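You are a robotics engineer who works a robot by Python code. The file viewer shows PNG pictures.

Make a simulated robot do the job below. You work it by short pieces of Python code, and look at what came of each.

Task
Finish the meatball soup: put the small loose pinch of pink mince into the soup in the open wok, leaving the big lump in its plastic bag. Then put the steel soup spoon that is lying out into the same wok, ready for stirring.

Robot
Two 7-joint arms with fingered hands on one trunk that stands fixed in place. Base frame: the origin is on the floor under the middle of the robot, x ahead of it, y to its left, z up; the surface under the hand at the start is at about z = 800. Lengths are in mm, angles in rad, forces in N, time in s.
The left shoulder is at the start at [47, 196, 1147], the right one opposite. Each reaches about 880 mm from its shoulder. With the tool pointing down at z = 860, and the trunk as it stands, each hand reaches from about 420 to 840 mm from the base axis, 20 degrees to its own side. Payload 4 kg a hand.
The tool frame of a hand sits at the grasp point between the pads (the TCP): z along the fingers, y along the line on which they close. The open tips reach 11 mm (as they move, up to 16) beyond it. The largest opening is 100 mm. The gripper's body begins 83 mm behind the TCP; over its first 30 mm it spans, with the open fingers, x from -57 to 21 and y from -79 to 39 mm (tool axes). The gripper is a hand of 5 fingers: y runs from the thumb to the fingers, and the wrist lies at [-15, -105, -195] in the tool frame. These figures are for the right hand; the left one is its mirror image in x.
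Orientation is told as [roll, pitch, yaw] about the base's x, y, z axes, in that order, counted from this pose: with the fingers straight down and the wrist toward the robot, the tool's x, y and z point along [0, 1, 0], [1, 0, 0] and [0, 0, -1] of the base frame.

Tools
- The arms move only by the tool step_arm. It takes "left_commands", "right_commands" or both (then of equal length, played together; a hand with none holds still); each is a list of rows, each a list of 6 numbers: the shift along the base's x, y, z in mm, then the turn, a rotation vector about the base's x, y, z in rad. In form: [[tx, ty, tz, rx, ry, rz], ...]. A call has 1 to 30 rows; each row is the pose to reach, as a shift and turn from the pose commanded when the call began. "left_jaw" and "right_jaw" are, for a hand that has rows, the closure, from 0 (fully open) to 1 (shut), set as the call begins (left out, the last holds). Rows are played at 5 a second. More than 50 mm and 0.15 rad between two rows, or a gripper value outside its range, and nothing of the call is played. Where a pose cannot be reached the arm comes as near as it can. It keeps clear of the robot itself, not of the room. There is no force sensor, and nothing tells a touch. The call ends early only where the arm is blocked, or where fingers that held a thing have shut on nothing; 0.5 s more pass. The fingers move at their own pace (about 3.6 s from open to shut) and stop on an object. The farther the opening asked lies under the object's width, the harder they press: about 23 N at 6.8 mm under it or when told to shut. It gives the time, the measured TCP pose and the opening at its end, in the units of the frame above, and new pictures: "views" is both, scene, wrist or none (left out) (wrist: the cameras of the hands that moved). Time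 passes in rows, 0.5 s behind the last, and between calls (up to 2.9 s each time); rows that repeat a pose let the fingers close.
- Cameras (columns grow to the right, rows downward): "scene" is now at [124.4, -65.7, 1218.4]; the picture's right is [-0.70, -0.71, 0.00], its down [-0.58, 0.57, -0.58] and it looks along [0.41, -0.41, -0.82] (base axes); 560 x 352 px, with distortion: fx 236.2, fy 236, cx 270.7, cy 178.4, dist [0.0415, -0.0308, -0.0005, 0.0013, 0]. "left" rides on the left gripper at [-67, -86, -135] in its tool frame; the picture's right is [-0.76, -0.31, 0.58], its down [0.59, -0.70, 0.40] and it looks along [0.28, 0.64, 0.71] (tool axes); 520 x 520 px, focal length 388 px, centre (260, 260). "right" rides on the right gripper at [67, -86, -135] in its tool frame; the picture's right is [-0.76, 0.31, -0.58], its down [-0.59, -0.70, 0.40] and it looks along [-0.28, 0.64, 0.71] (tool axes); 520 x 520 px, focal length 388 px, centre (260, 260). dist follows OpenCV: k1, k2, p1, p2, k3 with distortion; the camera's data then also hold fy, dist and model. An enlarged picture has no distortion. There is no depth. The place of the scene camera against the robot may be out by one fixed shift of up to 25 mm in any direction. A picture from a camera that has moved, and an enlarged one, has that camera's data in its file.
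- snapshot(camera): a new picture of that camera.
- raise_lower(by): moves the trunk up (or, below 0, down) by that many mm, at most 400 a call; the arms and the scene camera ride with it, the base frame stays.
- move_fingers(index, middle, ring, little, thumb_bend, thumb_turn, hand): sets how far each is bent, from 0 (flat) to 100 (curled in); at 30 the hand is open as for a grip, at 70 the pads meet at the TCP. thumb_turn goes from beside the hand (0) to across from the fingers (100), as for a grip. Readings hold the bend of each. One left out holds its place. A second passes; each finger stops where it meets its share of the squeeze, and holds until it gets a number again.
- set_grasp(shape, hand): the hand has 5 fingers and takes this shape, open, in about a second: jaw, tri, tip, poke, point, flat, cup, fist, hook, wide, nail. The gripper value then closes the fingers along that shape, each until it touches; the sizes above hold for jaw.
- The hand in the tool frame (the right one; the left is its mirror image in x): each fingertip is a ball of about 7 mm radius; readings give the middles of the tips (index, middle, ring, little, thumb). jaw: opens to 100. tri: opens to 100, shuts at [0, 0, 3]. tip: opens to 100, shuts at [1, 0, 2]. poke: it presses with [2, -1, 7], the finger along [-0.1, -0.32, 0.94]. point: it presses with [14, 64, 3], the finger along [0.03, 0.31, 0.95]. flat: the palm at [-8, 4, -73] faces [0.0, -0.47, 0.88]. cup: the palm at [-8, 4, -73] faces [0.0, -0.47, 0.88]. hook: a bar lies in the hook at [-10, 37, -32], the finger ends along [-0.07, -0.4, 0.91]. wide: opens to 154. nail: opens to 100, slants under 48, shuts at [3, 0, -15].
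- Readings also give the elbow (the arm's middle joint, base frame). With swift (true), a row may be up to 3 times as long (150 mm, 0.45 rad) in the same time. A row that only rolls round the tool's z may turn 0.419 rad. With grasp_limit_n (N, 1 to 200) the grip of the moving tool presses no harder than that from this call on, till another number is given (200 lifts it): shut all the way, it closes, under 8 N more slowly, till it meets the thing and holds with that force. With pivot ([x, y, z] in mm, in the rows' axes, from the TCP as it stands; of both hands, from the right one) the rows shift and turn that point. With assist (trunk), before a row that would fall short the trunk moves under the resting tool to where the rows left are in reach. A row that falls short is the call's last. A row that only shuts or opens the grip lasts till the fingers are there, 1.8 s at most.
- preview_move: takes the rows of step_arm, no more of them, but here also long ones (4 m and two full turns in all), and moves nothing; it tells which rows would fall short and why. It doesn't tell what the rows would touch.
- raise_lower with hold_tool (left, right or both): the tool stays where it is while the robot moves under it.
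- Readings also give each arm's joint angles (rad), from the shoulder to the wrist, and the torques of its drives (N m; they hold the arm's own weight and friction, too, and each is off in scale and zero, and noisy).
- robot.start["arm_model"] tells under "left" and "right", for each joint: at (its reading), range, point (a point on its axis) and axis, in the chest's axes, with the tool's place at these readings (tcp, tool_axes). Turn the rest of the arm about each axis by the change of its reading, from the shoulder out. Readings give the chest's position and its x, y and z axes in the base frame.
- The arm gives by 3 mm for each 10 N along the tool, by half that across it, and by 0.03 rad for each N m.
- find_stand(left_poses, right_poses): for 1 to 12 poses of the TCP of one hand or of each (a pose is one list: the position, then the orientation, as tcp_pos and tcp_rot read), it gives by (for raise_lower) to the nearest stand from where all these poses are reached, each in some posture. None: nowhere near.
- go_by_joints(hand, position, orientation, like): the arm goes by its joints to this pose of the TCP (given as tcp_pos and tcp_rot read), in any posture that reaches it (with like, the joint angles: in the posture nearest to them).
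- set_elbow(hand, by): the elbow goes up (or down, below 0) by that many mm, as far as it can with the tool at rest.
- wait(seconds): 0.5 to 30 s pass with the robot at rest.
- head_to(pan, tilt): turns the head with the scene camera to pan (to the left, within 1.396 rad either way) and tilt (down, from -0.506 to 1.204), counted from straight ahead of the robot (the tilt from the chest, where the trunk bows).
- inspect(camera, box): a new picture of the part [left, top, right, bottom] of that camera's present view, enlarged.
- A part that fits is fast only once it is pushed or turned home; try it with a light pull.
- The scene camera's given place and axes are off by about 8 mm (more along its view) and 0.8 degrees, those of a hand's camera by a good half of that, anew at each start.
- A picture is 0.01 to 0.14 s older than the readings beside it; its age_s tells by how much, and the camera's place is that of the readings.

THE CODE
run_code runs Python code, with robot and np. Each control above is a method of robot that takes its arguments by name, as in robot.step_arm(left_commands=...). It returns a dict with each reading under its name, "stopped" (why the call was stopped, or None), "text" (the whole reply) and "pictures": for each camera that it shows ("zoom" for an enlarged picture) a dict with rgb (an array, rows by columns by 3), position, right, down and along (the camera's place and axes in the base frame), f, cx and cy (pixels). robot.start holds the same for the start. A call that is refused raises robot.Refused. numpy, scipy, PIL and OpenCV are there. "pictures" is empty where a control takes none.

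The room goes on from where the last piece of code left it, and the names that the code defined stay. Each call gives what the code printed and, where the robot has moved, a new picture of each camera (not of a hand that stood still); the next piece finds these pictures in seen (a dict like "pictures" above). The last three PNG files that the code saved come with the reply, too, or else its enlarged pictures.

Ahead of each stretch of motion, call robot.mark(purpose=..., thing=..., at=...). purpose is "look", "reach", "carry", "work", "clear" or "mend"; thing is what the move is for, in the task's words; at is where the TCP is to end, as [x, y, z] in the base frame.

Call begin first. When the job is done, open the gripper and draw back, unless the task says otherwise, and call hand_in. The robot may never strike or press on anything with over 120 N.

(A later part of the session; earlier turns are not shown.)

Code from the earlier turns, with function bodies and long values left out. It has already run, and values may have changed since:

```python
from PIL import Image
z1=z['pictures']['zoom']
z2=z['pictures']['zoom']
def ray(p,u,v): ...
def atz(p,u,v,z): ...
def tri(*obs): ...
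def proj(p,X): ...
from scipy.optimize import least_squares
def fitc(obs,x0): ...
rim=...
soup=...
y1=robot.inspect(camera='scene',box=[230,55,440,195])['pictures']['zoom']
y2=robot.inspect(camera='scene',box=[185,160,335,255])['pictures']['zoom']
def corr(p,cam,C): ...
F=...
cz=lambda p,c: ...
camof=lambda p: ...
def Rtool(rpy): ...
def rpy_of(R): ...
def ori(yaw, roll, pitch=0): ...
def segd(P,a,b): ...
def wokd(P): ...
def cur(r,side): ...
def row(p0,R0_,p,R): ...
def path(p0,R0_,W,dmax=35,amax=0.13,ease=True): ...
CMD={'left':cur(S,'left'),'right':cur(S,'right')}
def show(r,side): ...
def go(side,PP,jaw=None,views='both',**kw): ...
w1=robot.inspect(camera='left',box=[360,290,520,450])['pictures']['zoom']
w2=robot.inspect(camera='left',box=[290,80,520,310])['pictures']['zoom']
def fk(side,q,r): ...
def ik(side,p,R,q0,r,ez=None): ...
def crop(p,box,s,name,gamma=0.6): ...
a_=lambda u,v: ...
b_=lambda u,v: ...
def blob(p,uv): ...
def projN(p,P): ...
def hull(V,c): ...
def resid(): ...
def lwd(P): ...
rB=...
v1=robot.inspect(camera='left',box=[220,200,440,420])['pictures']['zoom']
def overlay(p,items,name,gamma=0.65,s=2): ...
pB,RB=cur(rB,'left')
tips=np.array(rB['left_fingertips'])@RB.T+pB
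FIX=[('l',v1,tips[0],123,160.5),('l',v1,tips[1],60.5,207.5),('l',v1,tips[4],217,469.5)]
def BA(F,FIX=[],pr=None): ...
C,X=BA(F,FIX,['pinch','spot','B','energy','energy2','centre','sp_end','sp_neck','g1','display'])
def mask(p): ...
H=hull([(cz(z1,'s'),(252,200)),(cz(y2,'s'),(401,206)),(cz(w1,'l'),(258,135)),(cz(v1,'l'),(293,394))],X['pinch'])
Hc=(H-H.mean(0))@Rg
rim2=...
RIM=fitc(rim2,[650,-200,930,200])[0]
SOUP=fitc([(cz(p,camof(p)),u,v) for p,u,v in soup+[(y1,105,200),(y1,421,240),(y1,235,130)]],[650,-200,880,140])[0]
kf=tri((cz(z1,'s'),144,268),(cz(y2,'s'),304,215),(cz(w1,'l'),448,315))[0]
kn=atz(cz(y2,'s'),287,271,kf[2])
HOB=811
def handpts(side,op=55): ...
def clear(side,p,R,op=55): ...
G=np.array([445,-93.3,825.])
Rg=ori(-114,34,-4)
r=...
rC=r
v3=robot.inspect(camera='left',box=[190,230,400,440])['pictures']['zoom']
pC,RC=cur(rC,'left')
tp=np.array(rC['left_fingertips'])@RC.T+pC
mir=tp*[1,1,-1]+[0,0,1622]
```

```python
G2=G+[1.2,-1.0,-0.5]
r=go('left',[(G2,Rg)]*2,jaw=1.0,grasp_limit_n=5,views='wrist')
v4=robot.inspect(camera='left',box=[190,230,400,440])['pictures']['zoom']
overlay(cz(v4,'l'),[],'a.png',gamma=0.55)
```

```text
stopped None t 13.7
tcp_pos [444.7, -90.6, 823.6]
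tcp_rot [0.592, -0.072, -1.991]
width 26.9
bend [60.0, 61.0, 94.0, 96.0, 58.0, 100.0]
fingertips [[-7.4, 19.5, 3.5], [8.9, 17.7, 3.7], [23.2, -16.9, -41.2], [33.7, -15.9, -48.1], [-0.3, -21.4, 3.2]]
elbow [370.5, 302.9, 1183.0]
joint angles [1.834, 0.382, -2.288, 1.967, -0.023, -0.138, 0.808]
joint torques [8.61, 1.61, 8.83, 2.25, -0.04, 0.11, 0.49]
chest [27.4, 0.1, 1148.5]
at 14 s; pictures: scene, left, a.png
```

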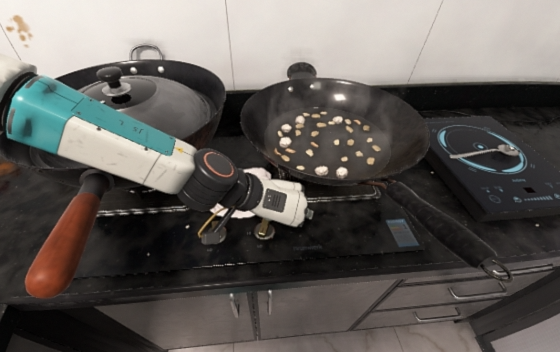

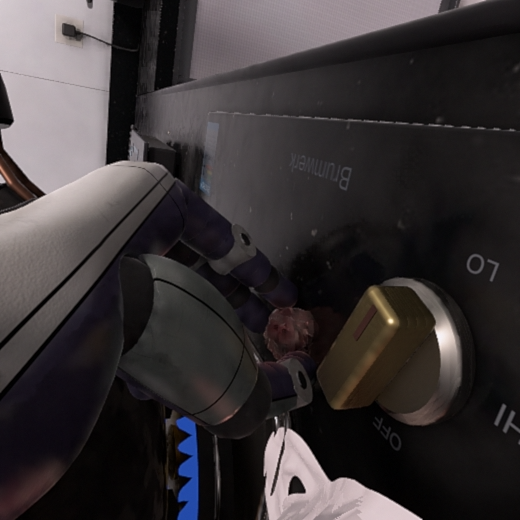

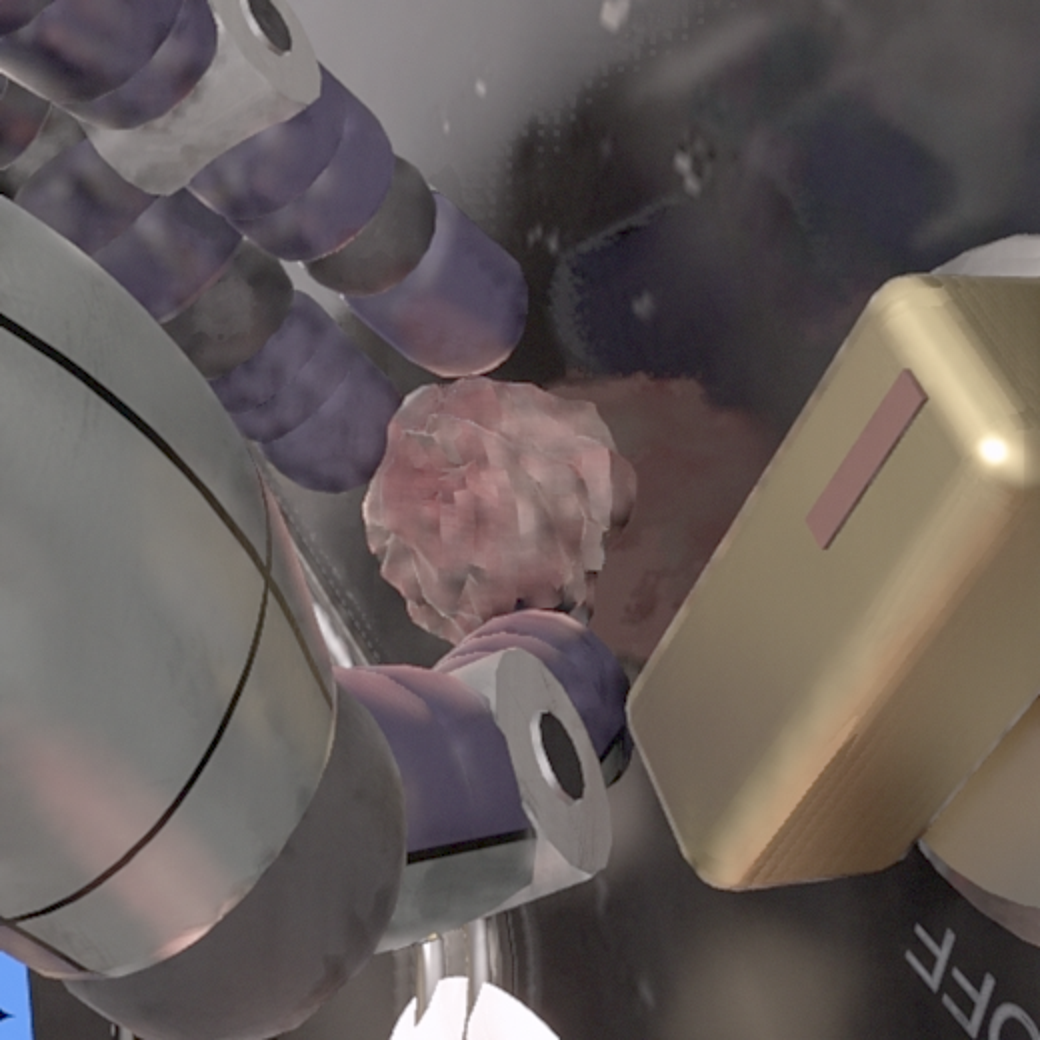

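```python
D=np.array([612,-190,910.]);Rd=ori(-62,5,0)
W=[([414,-78,870],ori(-111,34,-3)),([386,-66,935],ori(-102,31,0)),([398,-80,998],ori(-90,22,0)),([475,-120,1012],ori(-78,13,0)),([570,-168,972],ori(-66,7,0)),(D,Rd)]
PP=path(*CMD['left'],W,dmax=24,amax=0.1)
q=np.array(r['left_joint angles'])
for p,R in PP:
    q,e=ik('left',p,R,q,r);o=fk('left',q,r)[2]
    P=np.r_[np.linspace(o[1],o[3],12),np.linspace(o[3],o[4],5),np.linspace(o[4],o[5],12)]
    print(np.round(p),{k:round(v) for k,v in clear('left',p,R,27).items()},np.round(o[3]),round(lwd(P).min()))
print(robot.preview_move(left_commands=[row(*CMD['left'],*w) for w in PP])['text'])
robot.mark(purpose='carry',thing='small loose pinch of pink mince',at=D.tolist())
r=go('left',PP[:3],views='wrist')
```

```text
[442. -92. 831.] {'wok': 11, 'h': 93, 'knob': 15, 'top': 6, 'lw': 45, 'cam': 899} [ 372.  301. 1191.] 75
[432. -87. 844.] {'wok': 13, 'h': 97, 'knob': 21, 'top': 20, 'lw': 53, 'cam': 913} [ 368.  305. 1206.] 89
[419. -80. 863.] {'wok': 16, 'h': 97, 'knob': 26, 'top': 38, 'lw': 67, 'cam': 933} [ 363.  310. 1226.] 105
[406. -74. 882.] {'wok': 16, 'h': 101, 'knob': 41, 'top': 57, 'lw': 81, 'cam': 955} [ 356.  309. 1251.] 117
[396. -69. 903.] {'wok': 22, 'h': 107, 'knob': 61, 'top': 78, 'lw': 88, 'cam': 979} [ 346.  304. 1279.] 131
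[388. -66. 925.] {'wok': 35, 'h': 113, 'knob': 83, 'top': 99, 'lw': 89, 'cam': 1005} [ 334.  296. 1310.] 149
[385. -67. 949.] {'wok': 42, 'h': 116, 'knob': 107, 'top': 124, 'lw': 99, 'cam': 1034} [ 316.  285. 1343.] 171
[387. -71. 974.] {'wok': 42, 'h': 116, 'knob': 131, 'top': 149, 'lw': 120, 'cam': 1066} [ 294.  269. 1375.] 198
[395. -78. 995.] {'wok': 45, 'h': 114, 'knob': 152, 'top': 170, 'lw': 147, 'cam': 1093} [ 271.  245. 1404.] 227
[ 410.  -87. 1008.] {'wok': 48, 'h': 110, 'knob': 166, 'top': 183, 'lw': 168, 'cam': 1111} [ 256.  220. 1420.] 228
[ 430.  -98. 1014.] {'wok': 47, 'h': 101, 'knob': 173, 'top': 190, 'lw': 167, 'cam': 1122} [ 248.  192. 1426.] 228
[ 453. -109. 1014.] {'wok': 51, 'h': 93, 'knob': 177, 'top': 191, 'lw': 165, 'cam': 1127} [ 247.  163. 1425.] 228
[ 476. -121. 1012.] {'wok': 55, 'h': 88, 'knob': 182, 'top': 188, 'lw': 164, 'cam': 1128} [ 252.  137. 1418.] 228
[ 499. -132. 1008.] {'wok': 66, 'h': 89, 'knob': 188, 'top': 184, 'lw': 164, 'cam': 1126} [ 267.  130. 1404.] 227
[ 520. -142. 1002.] {'wok': 81, 'h': 94, 'knob': 195, 'top': 179, 'lw': 163, 'cam': 1122} [ 282.  124. 1388.] 225
[ 540. -152.  993.] {'wok': 94, 'h': 103, 'knob': 201, 'top': 171, 'lw': 159, 'cam': 1116} [ 296.  117. 1371.] 221
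[ 558. -162.  983.] {'wok': 104, 'h': 113, 'knob': 206, 'top': 160, 'lw': 155, 'cam': 1107} [ 310.  111. 1352.] 217
[ 573. -170.  969.] {'wok': 106, 'h': 123, 'knob': 210, 'top': 146, 'lw': 151, 'cam': 1095} [ 323.  105. 1332.] 211
[ 587. -177.  952.] {'wok': 100, 'h': 120, 'knob': 212, 'top': 129, 'lw': 146, 'cam': 1078} [ 334.  100. 1310.] 201
[ 599. -183.  932.] {'wok': 86, 'h': 105, 'knob': 214, 'top': 110, 'lw': 139, 'cam': 1060} [ 345.   95. 1287.] 189
[ 608. -188.  917.] {'wok': 73, 'h': 96, 'knob': 216, 'top': 95, 'lw': 130, 'cam': 1046} [ 351.   91. 1269.] 180
[ 612. -190.  910.] {'wok': 66, 'h': 91, 'knob': 213, 'top': 88, 'lw': 127, 'cam': 1039} [ 354.   89. 1259.] 177
every row is in reach
left fingertips at the last pose, as now bent (base frame): [[609.0, -204.0, 906.0], [621.0, -190.0, 906.0], [620.0, -165.0, 953.0], [630.0, -161.0, 961.0], [604.0, -176.0, 906.0]]
stopped None t 15.6
tcp_pos [417.5, -79.2, 863.3]
tcp_rot [0.596, -0.056, -1.948]
width 3.8
bend [65.0, 71.0, 98.0, 100.0, 68.0, 100.0]
fingertips [[-8.4, 11.7, 2.9], [9.0, 2.0, 4.0], [23.3, -18.4, -49.2], [31.4, -18.4, -56.6], [-2.0, -9.4, 2.2]]
elbow [360.8, 309.4, 1229.5]
joint angles [1.986, 0.403, -2.33, 2.154, -0.002, -0.258, 0.897]
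joint torques [8.14, 2.25, 7.73, 1.91, -0.15, 0.02, 0.39]
chest [27.5, -0.1, 1146.8]
at 16 s; pictures: scene, left
```

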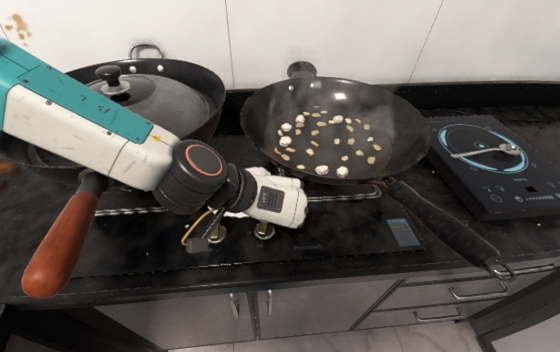

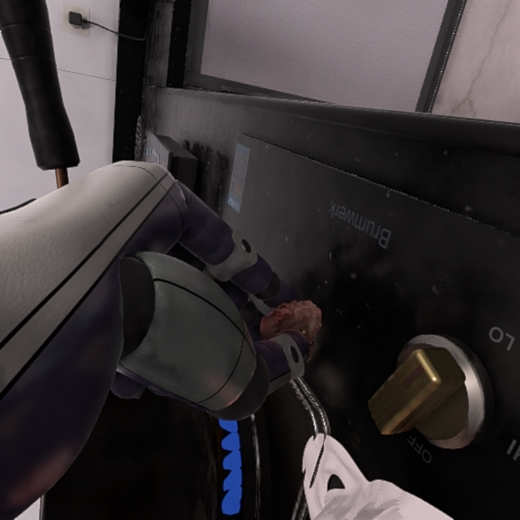

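```python
rD=r
v5=robot.inspect(camera='left',box=[215,255,355,395])['pictures']['zoom']
pC,RC=cur(rD,'left');tp=np.array(rD['left_fingertips'])@RC.T+pC
overlay(cz(v5,'l'),[(t,7,'lime') for t in tp[[0,1,4]]],'a.png',gamma=0.5)
```

```text
at 16 s; pictures: a.png
```

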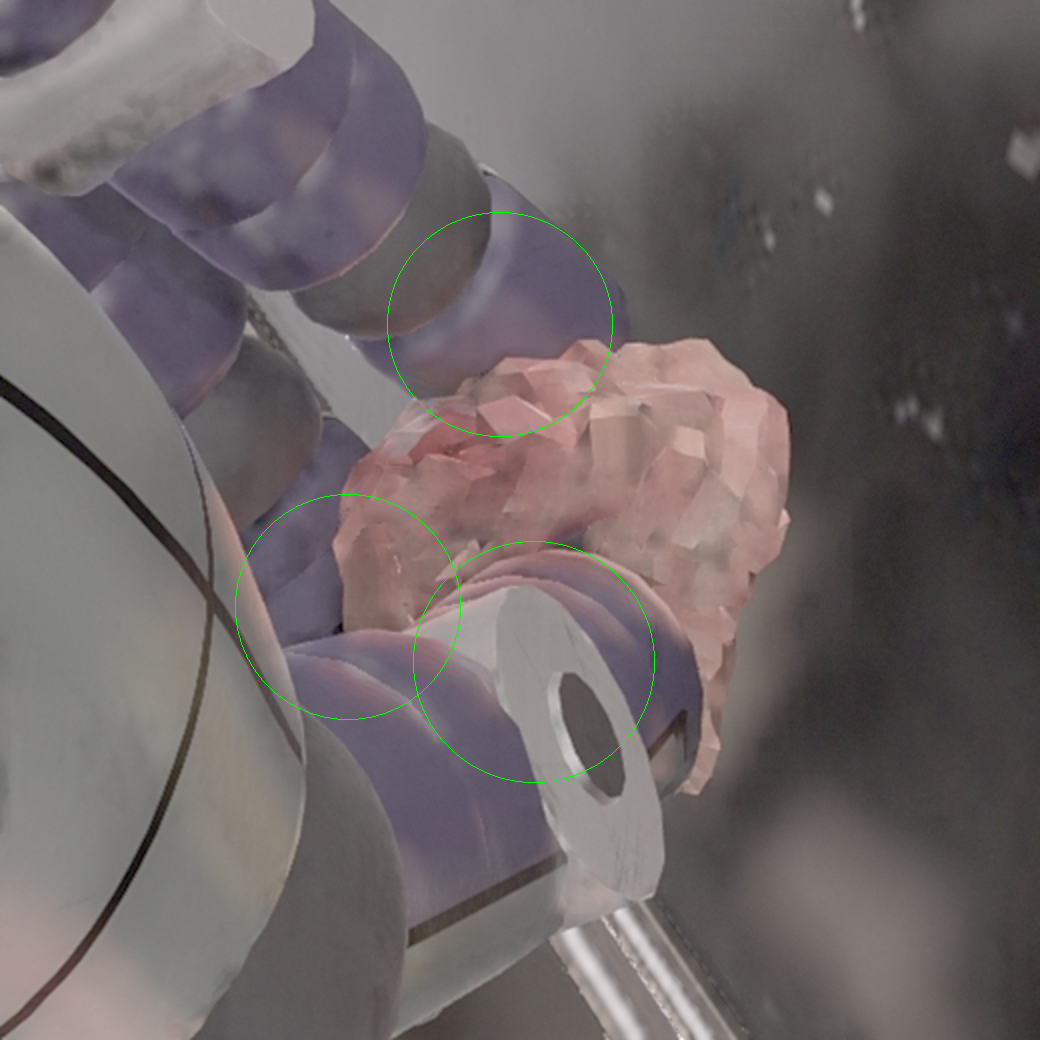

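```python
r=go('left',PP[3:])
rE=r
u1=robot.inspect(camera='scene',box=[230,55,440,195])['pictures']['zoom']
```

```text
stopped None t 20.2
tcp_pos [610.3, -190.3, 910.8]
tcp_rot [0.093, -0.002, -1.086]
width 3.2
bend [66.0, 72.0, 100.0, 100.0, 68.0, 100.0]
fingertips [[-7.9, 12.5, 3.0], [9.0, 2.0, 4.0], [23.1, -19.0, -53.1], [32.0, -17.5, -60.3], [-2.0, -8.8, 1.6]]
elbow [354.8, 93.2, 1259.9]
joint angles [2.091, -0.257, -2.541, 1.119, -0.262, 0.351, 2.606]
joint torques [10.61, 5.98, 4.13, -3.43, 0.32, -0.33, 0.28]
chest [27.3, 0.1, 1148.4]
at 20 s; pictures: scene, left, 045_zoom.png
```

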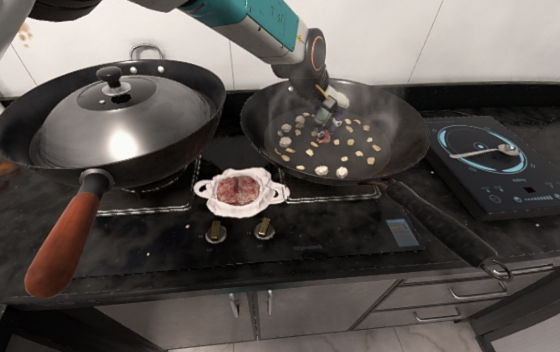

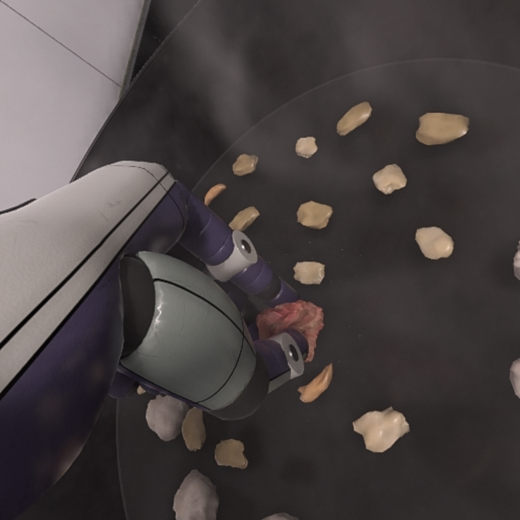

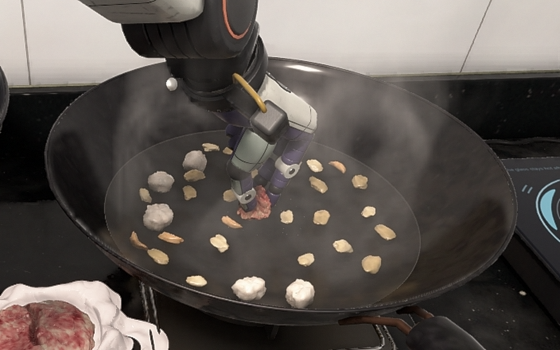

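```python
L3=rE['pictures']['left']
robot.mark(purpose='clear',thing='small loose pinch of pink mince',at=D.tolist())
r=go('left',[(D,Rd)],jaw=0.5)
rF=r
u2=robot.inspect(camera='scene',box=[280,100,370,165])['pictures']['zoom']
```

```text
stopped None t 21.3
tcp_pos [610.8, -190.5, 910.9]
tcp_rot [0.093, -0.002, -1.086]
width 49.3
bend [50.0, 50.0, 94.0, 96.0, 50.0, 100.0]
fingertips [[-8.9, 32.4, 3.3], [8.7, 31.3, 4.1], [24.3, -15.6, -40.9], [33.0, -16.6, -48.9], [0.1, -32.8, 3.1]]
elbow [354.8, 93.2, 1259.9]
joint angles [2.091, -0.257, -2.541, 1.117, -0.26, 0.353, 2.606]
joint torques [10.58, 5.77, 3.93, -3.33, 0.21, -0.34, 0.23]
chest [27.4, -0.0, 1148.4]
at 21 s; pictures: scene, left, 048_zoom.png
```

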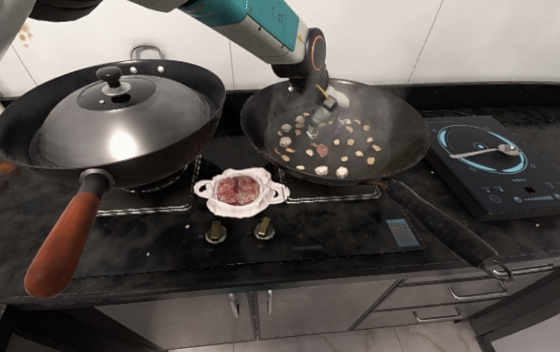

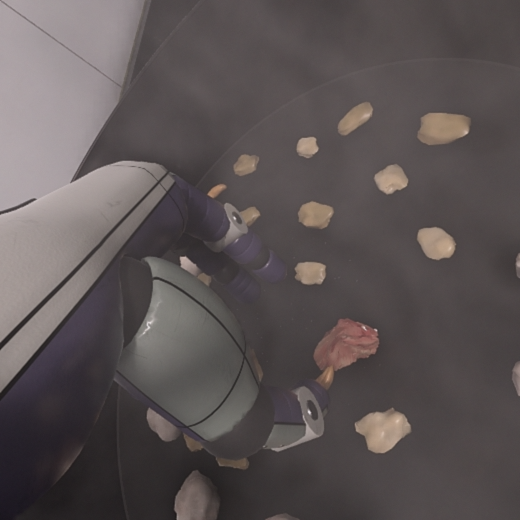

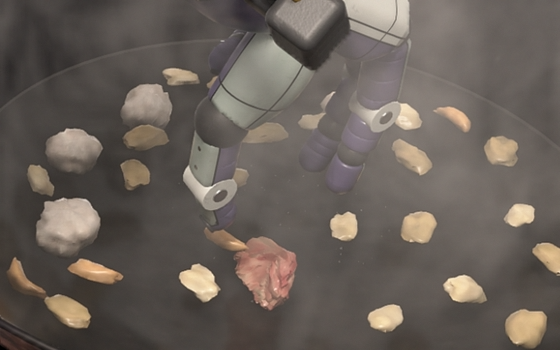

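```python
L4=robot.snapshot(camera='left')['pictures']['left']
def cen(p,box):
    a=np.asarray(p['rgb']).astype(int);m=(a[...,0]-a[...,1]>32)&(a[...,1]-a[...,2]<12)
    mm=np.zeros_like(m);mm[box[1]:box[3],box[0]:box[2]]=1;v,u=np.nonzero(m&mm);return u.mean(),v.mean()
c1=cen(L4,(290,290,420,420));c2=cen(u2,(200,200,340,340));print(c1,c2)
print('pinch',tri((cz(L4,'l'),*c1),(cz(u2,'s'),*c2)))
print('float',tri((cz(L4,'l'),310,273),(cz(u2,'s'),343,227)),tri((cz(L4,'l'),382,430),(cz(u2,'s'),200,283)))
k1=robot.inspect(camera='scene',box=[440,125,530,180])['pictures']['zoom']
k2=robot.inspect(camera='right',box=[130,255,240,365])['pictures']['zoom']
overlay(k1,[],'a.png',gamma=0.8);overlay(k2,[],'b.png',gamma=0.8)
show(rF,'right')
```

```text
(np.float64(348.23362831858407), np.float64(343.3480825958702)) (np.float64(278.4452380952381), np.float64(270.98333333333335))
pinch (array([ 597.058, -189.542,  871.048]), [1.5, 1.5])
float (array([ 612.239, -223.955,  882.601]), [0.7, 0.7]) (array([ 578.221, -149.413,  881.551]), [0.2, 0.2])
stopped None t 21.3
tcp_pos [351.9, -532.1, 1279.5]
tcp_rot [0.001, 0.002, 0.002]
width 100.1
bend [30.0, 30.0, 30.0, 30.0, 30.0, 98.0]
fingertips [[6.1, 55.4, 0.6], [-11.0, 56.6, 4.2], [-27.6, 57.7, -0.3], [-43.4, 53.0, -20.9], [0.3, -57.6, 2.4]]
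elbow [2.6, -513.3, 1267.8]
joint angles [0.654, 1.939, 0.098, 1.522, 1.937, -1.599, -0.012]
joint torques [4.27, 14.52, 8.66, -1.09, 0.24, 0.94, 0.35]
chest [27.4, -0.0, 1148.4]
at 21 s; pictures: a.png, b.png
```

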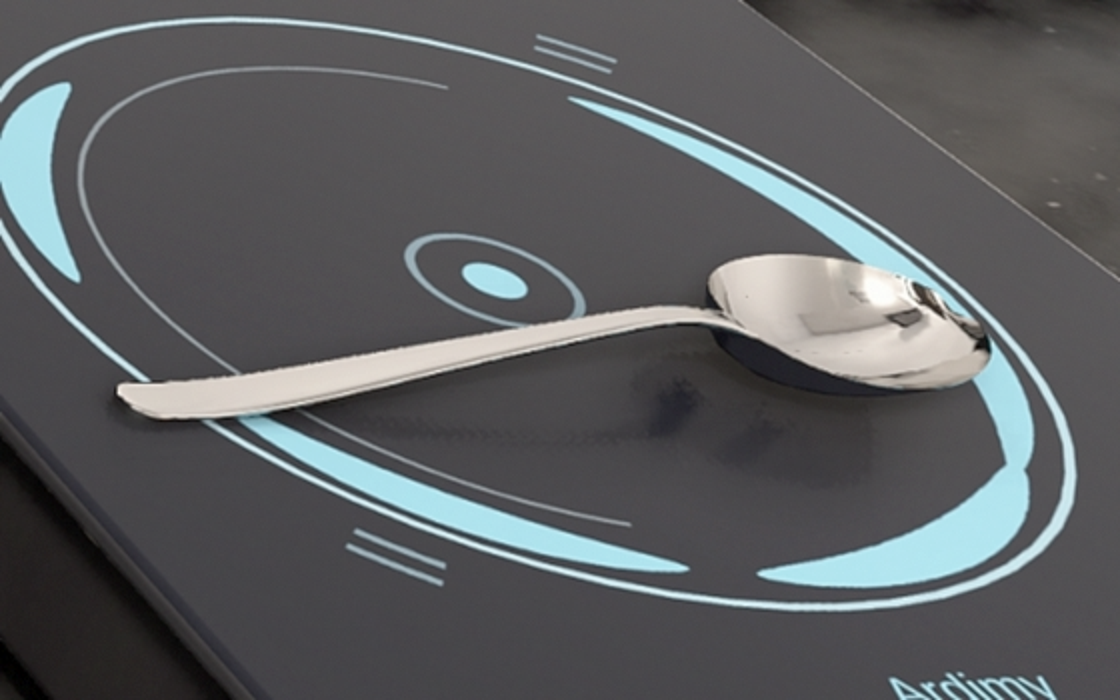

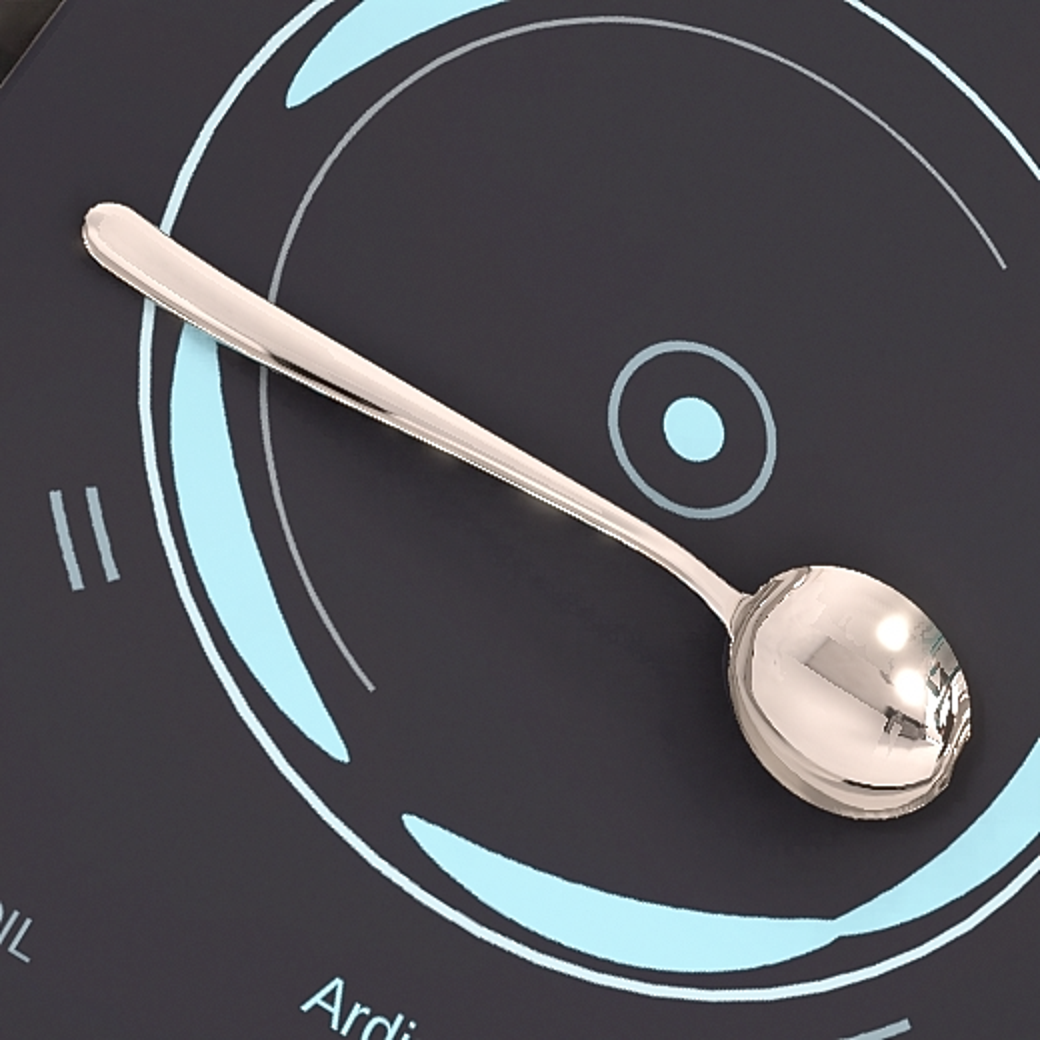

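```python
h=lambda u,v:(u/2-0.25,v/2-0.25)
F['centre']+= [('s',k1,*h(495,281)),('r',k2,*h(694,429))]
F['arcA']=[('s',k1,*h(690,569)),('r',k2,*h(348,762))]
F['arcB']=[('s',k1,*h(757,573)),('r',k2,*h(403,816))]
F['arcC']=[('s',k1,*h(631,525)),('r',k2,*h(373,690))]
F['arcD']=[('s',k1,*h(79,282)),('r',k2,*h(288,107))]
F['arcE']=[('s',k1,*h(448,87)),('r',k2,*h(1005,268))]
del F['sp_neck'];F['sp_end']=[('s',k1,*h(119,394)),('r',k2,*h(85,218)),('s',z2,168,196)]
F['f1']=[('l',L4,310,273),('s',u2,343,227)];F['f2']=[('l',L4,382,430),('s',u2,200,283)]
C,X=BA(F,FIX,['centre','sp_end','arcA','arcB','arcC','arcD','arcE','f1','f2','spot']);resid()
k1c=cz(k1,'s');k2c=cz(k2,'r')
cl1=np.array([(119,394),(160,400),(220,397),(300,384),(400,364),(500,344),(600,322),(660,314),(700,315),(735,324),(850,322),(985,350)])
def along(cl,t):
    i=min(int(t),len(cl)-2);return cl[i]+(cl[i+1]-cl[i])*(t-i)
for uv in [(85,218),(150,267),(220,310),(300,354),(400,411),(500,467),(600,519),(660,551),(700,582),(735,615)]:
    best=min([tri((k2c,*h(*uv)),(k1c,*h(*along(cl1,t)))) for t in np.linspace(0,9,400)],key=lambda a:a[1][0])
    print(uv,np.round(best[0],1),best[1])
print('bowl',tri((k2c,*h(850,692)),(k1c,*h(850,322))))
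def go2(PL,PR,lj=None,rj=None,views='both',**kw):
    n=max(len(PL),len(PR));PL=PL+[PL[-1]]*(n-len(PL));PR=PR+[PR[-1]]*(n-len(PR))
    a=dict(left_commands=[row(*CMD['left'],*q) for q in PL],right_commands=[row(*CMD['right'],*q) for q in PR])
    t=robot.preview_move(**a)['text'];print(t)
    assert 'every row is in reach' in t
    if lj is not None:a['left_jaw']=lj
    if rj is not None:a['right_jaw']=rj
    r=robot.step_arm(**a,views=views,**kw)
    CMD['left']=(np.array(PL[-1][0]),PL[-1][1]);CMD['right']=(np.array(PR[-1][0]),PR[-1][1])
    show(r,'left');show(r,'right');return r
Rs=ori(1,-10,0);print(Rs)
```

```text
cost 23.080828313002282 max 2.235166356651356
{'s': array([ 0.245, -0.294, -3.139,  0.003,  0.001, -0.018]), 'l': array([-4.87 ,  2.313, -2.096, -0.003, -0.009,  0.004]), 'r': array([-1.72 ,  1.241, -0.242, -0.003, -0.011,  0.002]), 'shift': array([-9.956, -3.558,  5.234])}
centre [ 604.5 -614.3  853.7] [3.2 3.8 3.5]
sp_end [ 570.  -504.1  856.8] [2.7 2.9 3.3]
spot [ 401.2 -102.2  811.1] [1.1 1.5 1.9]
arcA [ 515.7 -588.4  854.2] [2.8 3.6 3.6]
arcB [ 513.3 -600.6  854.2] [2.9 3.7 3.6]
arcC [ 528.5 -586.2  854.1] [2.9 3.6 3.6]
arcD [ 610.6 -522.2  854. ] [3.  3.2 3.6]
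arcE [ 674.4 -653.9  854. ] [4.1 4.4 3.8]
f1 [ 611.4 -223.3  884.5] [3.3 2.6 4.2]
f2 [ 577.6 -149.2  882.9] [2.  1.2 3.1]
plus [np.float64(1.2), np.float64(3.8), np.float64(0.8)]
B [np.float64(1.2), np.float64(0.6), np.float64(0.7), np.float64(3.1)]
(85, 218) [ 570.  -504.1  856.9] [0.0, 0.0]
(150, 267) [ 570.9 -517.6  853.9] [0.0, 0.0]
(220, 310) [ 571.9 -531.2  853.3] [0.0, 0.0]
(300, 354) [ 572.7 -546.3  854.8] [0.0, 0.0]
(400, 411) [ 571.2 -564.8  860.5] [0.0, 0.0]
(500, 467) [ 570.  -583.4  866.2] [0.0, 0.0]
(600, 519) [ 570.  -601.9  870.5] [0.0, 0.0]
(660, 551) [ 571.6 -613.9  870.3] [0.0, 0.0]
(700, 582) [ 571.2 -622.8  870. ] [0.0, 0.0]
(735, 615) [ 571.1 -631.9  867.4] [0.0, 0.0]
bowl (array([ 570.411, -657.054,  867.63 ]), [0.7, 0.7])
[[-0.017  1.     0.003]
 [ 0.985  0.017 -0.174]
 [-0.174  0.    -0.985]]
at 21 s; pictures: none, as the robot has not moved
```

```python
GS=np.array([571,-573,864.]);Rs=ori(0,-12,0)
LH=np.array([520,10,1160.])
robot.mark(purpose='reach',thing='steel soup spoon',at=GS.tolist())
r=robot.set_grasp(shape='tri',hand='right')
PL=path(*CMD['left'],[([592,-150,1030],ori(-56,3,0)),(LH,ori(-30,0,0))],dmax=28)
PR=path(*CMD['right'],[([525,-545,1060],ori(0,-9,0)),(GS-70*Rs[:,2],Rs)],dmax=35)
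print(len(PL),len(PR))
r=go2(PL,PR,lj=0.0,rj=0.68,grasp_limit_n=12)
rG=r;R1=r['pictures']['right']
```

```text
15 14
left hand would fall short: row 11, 12, 13, 14, 15 (row 11: joint 3, 7 at its end (1 is at the shoulder); short by 9.0 mm and 0.052 rad; another posture of the arm reaches the last pose; with assist the robot looks for a place from which the rows are in reach)
left fingertips at the last pose, as now bent (base frame): [[542.0, -13.0, 1156.0], [551.0, 3.0, 1156.0], [517.0, 40.0, 1201.0], [522.0, 48.0, 1209.0], [491.0, 27.0, 1157.0]]
right fingertips at the last pose, as now bent (base frame): [[625.0, -550.0, 932.0], [627.0, -568.0, 932.0], [554.0, -575.0, 976.0], [557.0, -585.0, 980.0], [512.0, -559.0, 931.0]]
Traceback (most recent call last):
  File "code26", line 9, in <module>
    r=go2(PL,PR,lj=0.0,rj=0.68,grasp_limit_n=12)
  File "code25", line 24, in go2
    assert 'every row is in reach' in t
           ^^^^^^^^^^^^^^^^^^^^^^^^^^^^
AssertionError
at 22 s; pictures: scene
```

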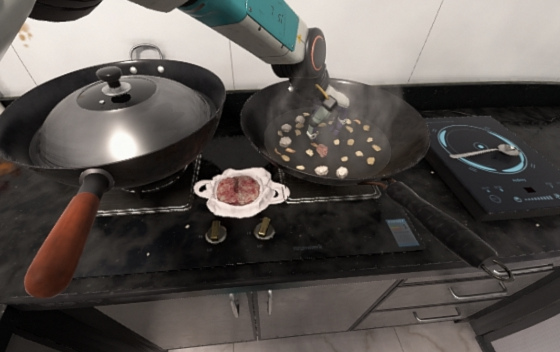

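```python
ok=None
for LH,o in [([530,90,1160],(-60,10,-15)),([530,90,1160],(-70,20,-10)),([540,90,1140],(-80,25,0))]:
    PL=path(*CMD['left'],[([595,-145,1020],ori((o[0]-62)/2,(o[1]+5)/2,o[2]/2)),(np.array(LH,float),ori(*o))],dmax=33)
    t=robot.preview_move(left_commands=[row(*CMD['left'],*q) for q in PL])['text'];print(LH,o,len(PL),t[:150])
    if 'every row is in reach' in t: ok=PL;break
if ok:
    print([round(min(v for k,v in clear('left',p,R,100).items())) for p,R in ok])
    r=go2(ok,PR,lj=0.0,rj=0.68,grasp_limit_n=12)
    rG=r;R1=r['pictures']['right']
```

```text
[530, 90, 1160] (-60, 10, -15) 15 every row is in reach
left fingertips at the last pose, as now bent (base frame): [[538.0, 59.0, 1163.0], [553.0, 69.0, 1166.0], [530.0, 123.0, 1199.0
[66, 80, 95, 101, 101, 102, 106, 102, 99, 101, 108, 118, 130, 139, 144]
every row is in reach
left fingertips at the last pose, as now bent (base frame): [[538.0, 59.0, 1163.0], [553.0, 69.0, 1166.0], [530.0, 123.0, 1199.0], [535.0, 128.0, 1208.0], [514.0, 118.0, 1149.0]]
right fingertips at the last pose, as now bent (base frame): [[625.0, -550.0, 932.0], [627.0, -568.0, 932.0], [554.0, -575.0, 976.0], [557.0, -585.0, 980.0], [512.0, -559.0, 931.0]]
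stopped None t 25.9
tcp_pos [527.4, 90.9, 1160.4]
tcp_rot [0.178, -0.262, -1.05]
width 100.0
bend [30.0, 30.0, 94.0, 96.0, 28.0, 98.0]
fingertips [[-8.5, 55.1, -0.3], [9.1, 56.7, 3.5], [24.3, -15.6, -40.9], [33.0, -16.6, -48.9], [0.1, -57.7, 3.0]]
elbow [193.9, 411.2, 1371.8]
joint angles [2.742, 0.737, -2.456, 1.93, -0.684, 0.438, 2.676]
joint torques [6.59, -4.91, 7.81, -2.4, 0.22, -0.57, 0.51]
chest [27.8, 0.6, 1149.2]
stopped None t 25.9
tcp_pos [571.5, -558.9, 932.6]
tcp_rot [-0.211, -0.007, -0.002]
width 30.7
bend [57.0, 57.0, 93.0, 96.0, 58.0, 100.0]
fingertips [[9.7, 23.3, 3.9], [-9.1, 22.9, 3.9], [-24.6, -16.1, -40.4], [-33.4, -15.6, -48.9], [0.1, -23.9, 2.7]]
elbow [170.5, -504.0, 1242.3]
joint angles [-0.632, 2.002, 0.281, 1.442, 1.644, -0.522, 0.171]
joint torques [13.99, 12.23, 9.39, -2.34, -0.05, 0.86, 0.38]
chest [27.8, 0.6, 1149.2]
at 26 s; pictures: scene, right, left
```

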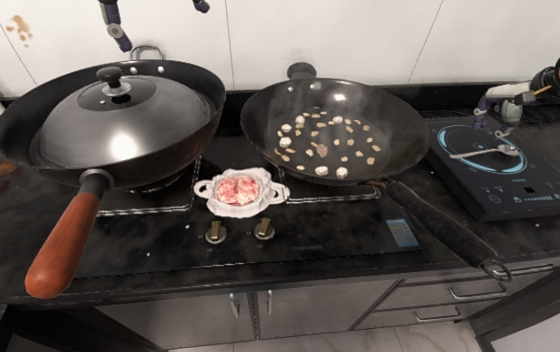

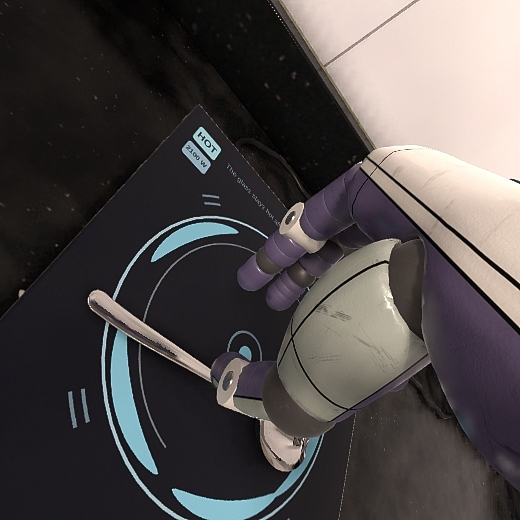

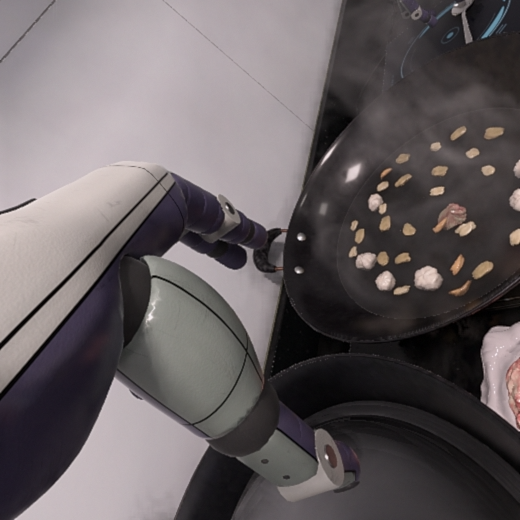

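```python
m1=robot.inspect(camera='right',box=[60,240,320,500])['pictures']['zoom']
m2=robot.inspect(camera='scene',box=[440,95,550,175])['pictures']['zoom']
m3=robot.inspect(camera='left',box=[400,160,510,270])['pictures']['zoom']
m4=robot.inspect(camera='scene',box=[280,100,370,165])['pictures']['zoom']
pG,RG=cur(rG,'right');tg=np.array(rG['right_fingertips'])@RG.T+pG
it=[(t,7,'lime') for t in tg[[0,1,4]]]+[(X[n],1,'red') for n in ('arcA','arcB','arcC','arcD','sp_end','centre')]
overlay(cz(m1,'r'),it,'a.png',gamma=0.75);overlay(cz(m2,'s'),it,'b.png',gamma=0.75)
a=Image.new('RGB',(1080,520));a.paste(Image.fromarray(m3['rgb']),(0,0));a.paste(Image.fromarray(m4['rgb']),(520,0));a.save('c.png')
```

```text
at 26 s; pictures: a.png, b.png, c.png
```

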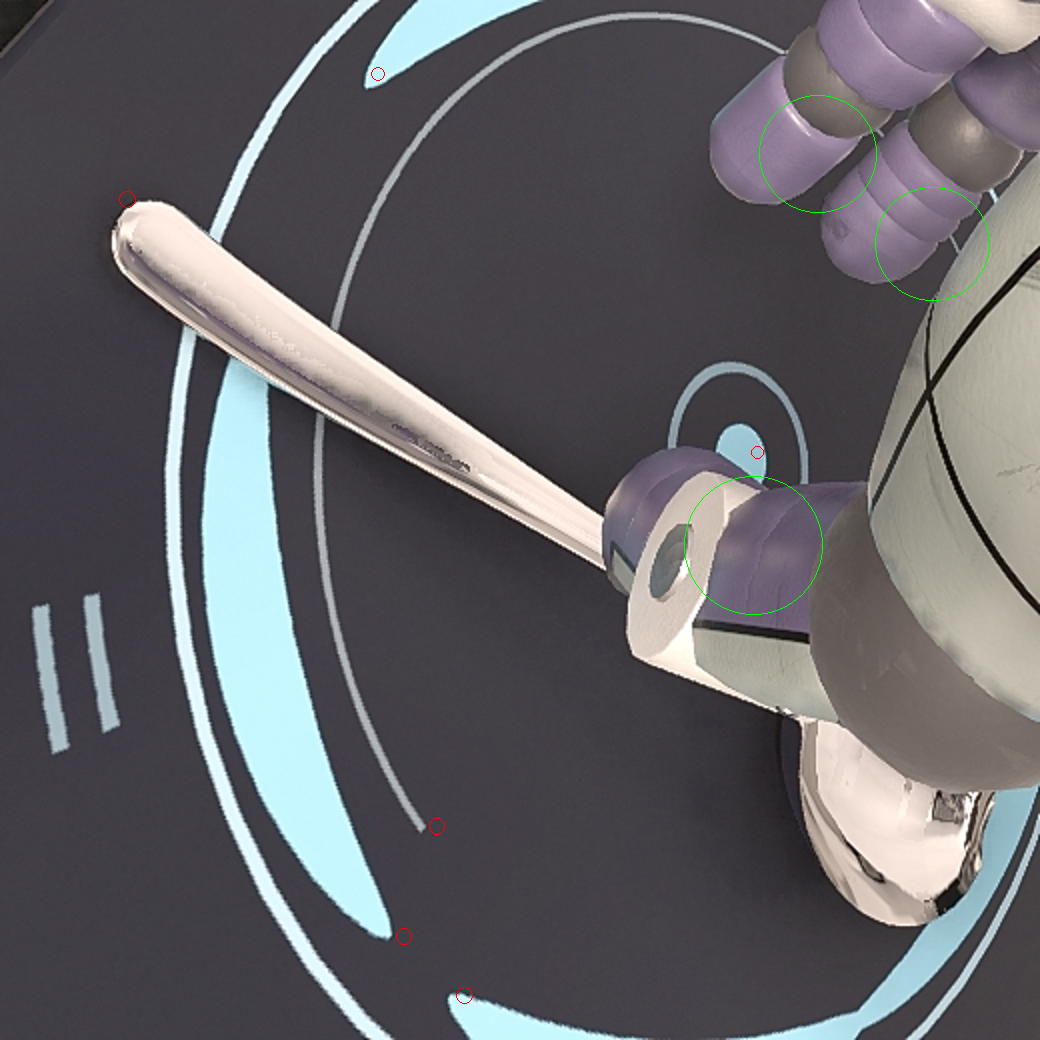

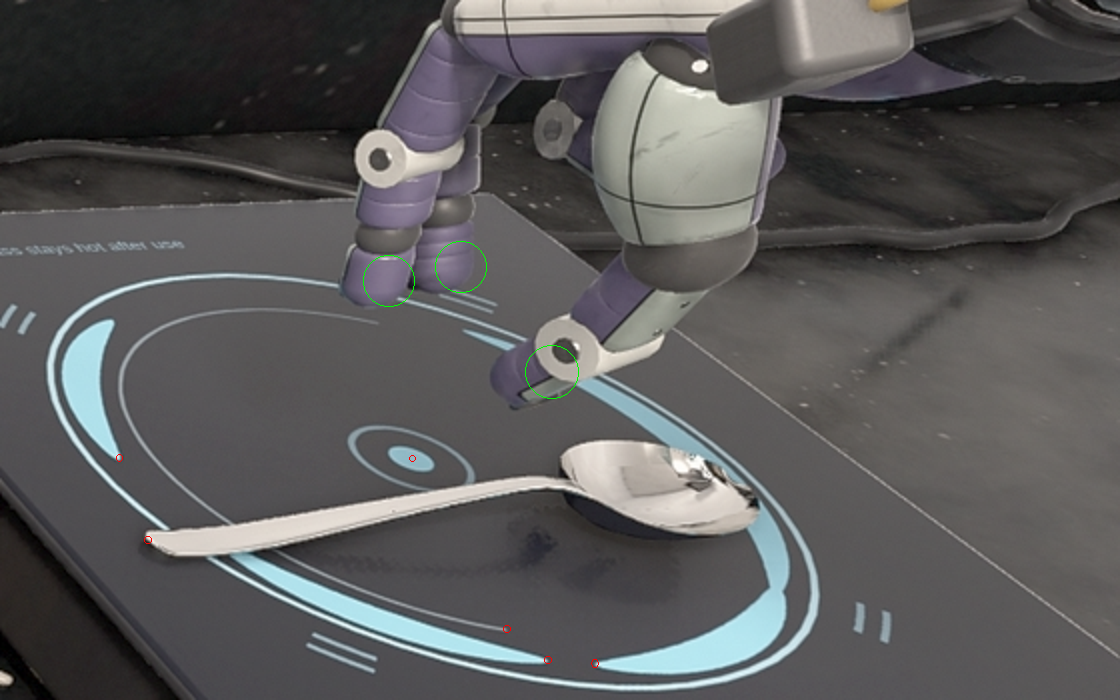

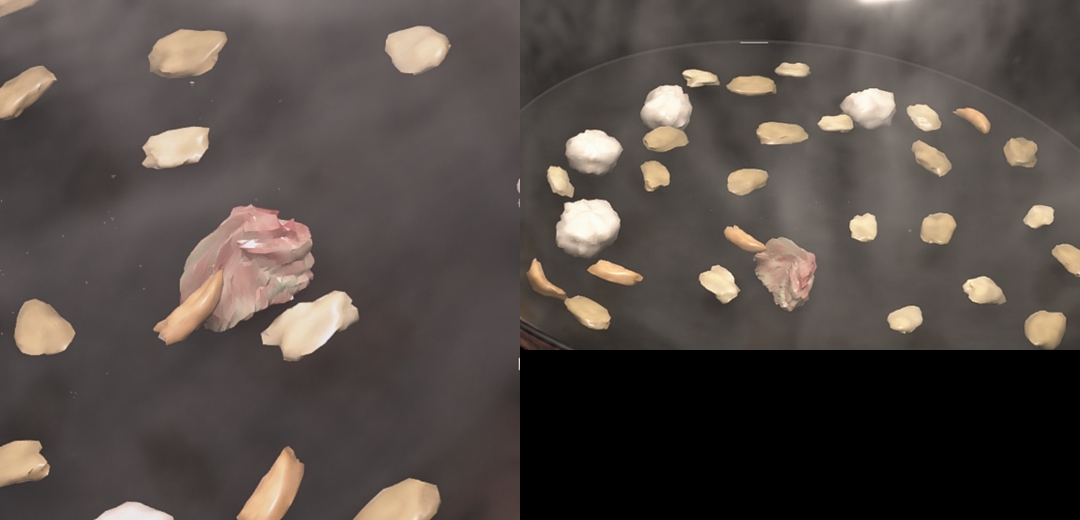

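```python
for n,uv in dict(arcA=(390,938),arcB=(450,996),arcC=(423,830),arcD=(367,88),centre=(742,458),sp_end=(119,219)).items(): F[n].append(('r',m1,*h(*uv)))
F['thumbpin']=[('r',m1,*h(671,561)),('s',m2,*h(566,350))]
F['indexpin']=[('r',R1,290.5,217.5),('s',m2,*h(380,159))]
e=RG[:,2]*1.5
FIX2=[(c,p,P+RB[:,2]*1.5,u,v) for c,p,P,u,v in FIX]+[('r',m1,tg[0]+e,*h(766,148)),('r',m1,tg[1]+e,*h(876,228)),('r',m1,tg[4]+e,*h(678,520)),
 ('s',m2,tg[0]+e,*h(371,280)),('s',m2,tg[1]+e,*h(441,268)),('s',m2,tg[4]+e,*h(520,377))]
C,X=BA(F,FIX2,['centre','sp_end','arcA','arcB','arcC','arcD','arcE','f1','f2','spot','thumbpin','indexpin','rivet1','rivet2']);resid()
k1c=cz(k1,'s');k2c=cz(k2,'r');m1c=cz(m1,'r');m2c=cz(m2,'s')
for i,a,b in ((0,(766,148),(371,280)),(1,(876,228),(441,268)),(4,(678,520),(520,377))):
    t_=tri((m1c,*h(*a)),(m2c,*h(*b)));print('tip',i,t_,tg[i],(t_[0]-pG)@RG)
print('pins in tool',(X['thumbpin']-pG)@RG,(X['indexpin']-pG)@RG)
for cam,L in ((k2c,[(85,218),(150,267),(220,310),(300,354),(400,411),(500,467),(600,519),(660,551),(700,582),(735,615)]),(m1c,[(119,219),(200,283),(300,355),(400,417),(500,478),(600,540)])):
  for uv in L:
    best=min([tri((cam,*h(*uv)),(k1c,*h(*along(cl1,t)))) for t in np.linspace(0,9,400)],key=lambda a:a[1][0])
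    o,d=ray(cam,*h(*uv));print(uv,np.round(best[0],1),np.round(o+d*(X['sp_end'][0]+0.5-o[0])/d[0],1))
print('bowl',tri((k2c,*h(850,692)),(k1c,*h(850,322))), 'tip',tri((k2c,*h(958,765)),(k1c,*h(985,345)),(m1c,*h(965,880))))
```

```text
cost 28.771188733314894 max 2.7312744217747773
{'s': array([ 0.295, -0.762, -2.557,  0.002,  0.003, -0.016]), 'l': array([-3.821,  1.719, -3.748, -0.001, -0.011,  0.007]), 'r': array([ 3.473,  1.588, -3.163, -0.008, -0.014,  0.003]), 'shift': array([-12.943,  -2.113,   7.475])}
centre [ 603.3 -618.7  852.8] [1.9 2.  2.4]
sp_end [ 568.9 -508.1  855.5] [1.7 1.5 2.3]
rivet1 [ 808.7 -134.1  931.9] [2.9 1.2 2.6]
rivet2 [ 819.6 -200.3  931.9] [2.9 1.3 2.6]
spot [ 400.2 -102.3  809.9] [1.  1.4 1.9]
arcA [ 514.  -592.6  853.2] [1.6 1.9 2.5]
arcB [ 511.6 -604.9  853.2] [1.6 1.9 2.4]
arcC [ 526.9 -590.3  853.1] [1.6 1.9 2.5]
arcD [ 609.8 -526.3  852.9] [1.9 1.6 2.5]
arcE [ 673.3 -658.6  853.2] [2.5 2.5 2.8]
f1 [ 610.2 -224.1  884.7] [3.3 2.4 3.9]
f2 [ 576.2 -149.5  883.6] [2.1 1.2 3. ]
thumbpin [ 533.8 -544.7  946. ] [1.8 2.2 2.5]
indexpin [ 599.6 -531.6  962.5] [2.4 2.  2.3]
plus [np.float64(1.5), np.float64(3.5), np.float64(0.8)]
B [np.float64(1.1), np.float64(0.6), np.float64(0.8), np.float64(3.6)]
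tip 0 (array([ 593.617, -549.091,  926.513]), [0.5, 0.5]) [ 594.858 -550.279  926.918] [10.942 22.054  4.04 ]
tip 1 (array([ 592.554, -565.869,  930.874]), [0.1, 0.1]) [ 594.393 -568.661  930.853] [-6.381 21.055  3.283]
tip 4 (array([ 547.628, -557.427,  926.739]), [0.2, 0.2]) [ 547.618 -559.32   929.772] [  2.586 -23.916   5.269]
pins in tool [ 10.946 -37.609 -16.314] [ 20.495  28.219 -34.728]
(85, 218) [ 569.  -507.7  856. ] [ 569.4 -507.7  855.2]
(150, 267) [ 569.8 -521.3  852.9] [ 569.4 -521.2  853.8]
(220, 310) [ 570.8 -535.   852.3] [ 569.4 -534.7  854.9]
(300, 354) [ 571.5 -550.2  853.8] [ 569.4 -549.6  857.8]
(400, 411) [ 570.1 -568.9  859.6] [ 569.4 -568.7  860.8]
(500, 467) [ 568.7 -587.6  865.3] [ 569.4 -587.8  864.1]
(600, 519) [ 569.  -606.3  869.4] [ 569.4 -606.5  868.6]
(660, 551) [ 570.5 -618.4  869.2] [ 569.4 -617.9  871.1]
(700, 582) [ 569.9 -627.3  869.1] [ 569.4 -627.1  870. ]
(735, 615) [ 569.8 -636.4  866.6] [ 569.4 -636.2  867.3]
(119, 219) [ 568.1 -508.2  856.5] [ 569.4 -508.8  853.7]
(200, 283) [ 569.  -522.3  853.8] [ 569.4 -522.5  853. ]
(300, 355) [ 568.8 -539.   855.2] [ 569.4 -539.5  853.9]
(400, 417) [ 569.3 -555.6  857.7] [ 569.4 -555.7  857.5]
(500, 478) [ 569.6 -572.5  861. ] [ 569.4 -572.3  861.5]
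(600, 540) [ 569.8 -590.3  864.7] [ 569.4 -589.8  865.4]
bowl (array([ 568.977, -661.809,  866.761]), [0.8, 0.8]) tip (array([ 563.41 , -685.809,  866.584]), [5.8, 3.3, 2.6])
at 26 s; pictures: none, as the robot has not moved
```

```python
GS=np.array([570,-582,865.6])
r=go('right',path(*CMD['right'],[(GS,Rs)],dmax=18))
rH=r
n1=robot.inspect(camera='right',box=[60,160,340,440])['pictures']['zoom']
n2=robot.inspect(camera='scene',box=[440,125,530,180])['pictures']['zoom']
pG,RG=cur(rH,'right');tg=np.array(rH['right_fingertips'])@RG.T+pG;print(tg)
HP=[np.array(p) for p in ([569.3,-555.6,857.7],[569.6,-572.5,861],[569.8,-590.3,864.7])]
it=[(t,7,'lime') for t in tg[[0,1,4]]]+[(X[n],1,'red') for n in ('arcA','arcB','arcC','arcD','sp_end','centre')]+[(p,0.7,'blue') for p in HP]
overlay(cz(n1,'r'),it,'a.png',gamma=0.75);overlay(cz(n2,'s'),it,'b.png',gamma=0.75)
n3=robot.inspect(camera='left',box=[425,0,505,80])['pictures']['zoom'];overlay(n3,[],'c.png',gamma=0.6)
```

```text
time: 27.5
left_tcp_pos: [527.2, 92.8, 1160.8]
left_tcp_rot: [0.178, -0.264, -1.05]
left_width: 100.0
left_shape: tri
left_bend: [30.0, 30.0, 94.0, 96.0, 28.0, 98.0]
left_fingertips: [[-8.5, 55.1, -0.3], [9.1, 56.7, 3.5], [24.3, -15.6, -40.9], [33.0, -16.6, -48.9], [0.1, -57.7, 3.0]]
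left_joint angles: [2.74, 0.737, -2.456, 1.929, -0.684, 0.44, 2.676]
left_joint torques: [5.85, -3.9, 8.71, -2.27, 0.33, -0.52, 0.38]
left_elbow: [193.9, 411.2, 1371.8]
right_tcp_pos: [570.8, -581.0, 875.0]
right_tcp_rot: [-0.213, 0.0, -0.001]
right_width: 33.8
right_shape: tri
right_bend: [57.0, 57.0, 93.0, 96.0, 55.0, 100.0]
right_fingertips: [[9.7, 23.3, 3.9], [-9.1, 22.9, 3.9], [-24.6, -16.1, -40.4], [-33.4, -15.6, -48.9], [-0.2, -25.1, 2.3]]
right_joint angles: [-0.859, 2.007, 0.356, 1.325, 1.726, -0.396, 0.079]
right_joint torques: [6.03, 7.22, 3.5, -1.92, -0.17, 0.05, 0.12]
right_elbow: [188.1, -501.9, 1213.4]
right joints allow a turn about the tool's z of: [0.0, 0.0]
trunk travel left (down, up): [-346.0, 401.0]
chest position: [24.2, 1.7, 1150.0]
chest axes: [[0.9961, -0.0002, -0.0877], [0.0, 1.0, -0.0017], [0.0877, 0.0017, 0.9961]]
head pan, tilt: [-0.098, 0.799]
stopped None t 27.5
tcp_pos [570.8, -581.0, 875.0]
tcp_rot [-0.213, 0.0, -0.001]
width 33.8
bend [57.0, 57.0, 93.0, 96.0, 55.0, 100.0]
fingertips [[9.7, 23.3, 3.9], [-9.1, 22.9, 3.9], [-24.6, -16.1, -40.4], [-33.4, -15.6, -48.9], [-0.2, -25.1, 2.3]]
elbow [188.1, -501.9, 1213.4]
joint angles [-0.859, 2.007, 0.356, 1.325, 1.726, -0.396, 0.079]
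joint torques [6.03, 7.22, 3.5, -1.92, -0.17, 0.05, 0.12]
chest [24.2, 1.7, 1150.0]
[[ 594.109 -572.367  869.138]
 [ 593.69  -590.742  873.112]
 [ 554.685 -596.488  919.687]
 [ 555.178 -603.292  929.855]
 [ 545.699 -581.657  872.794]]
at 27 s; pictures: scene, right, a.png, b.png, c.png
```

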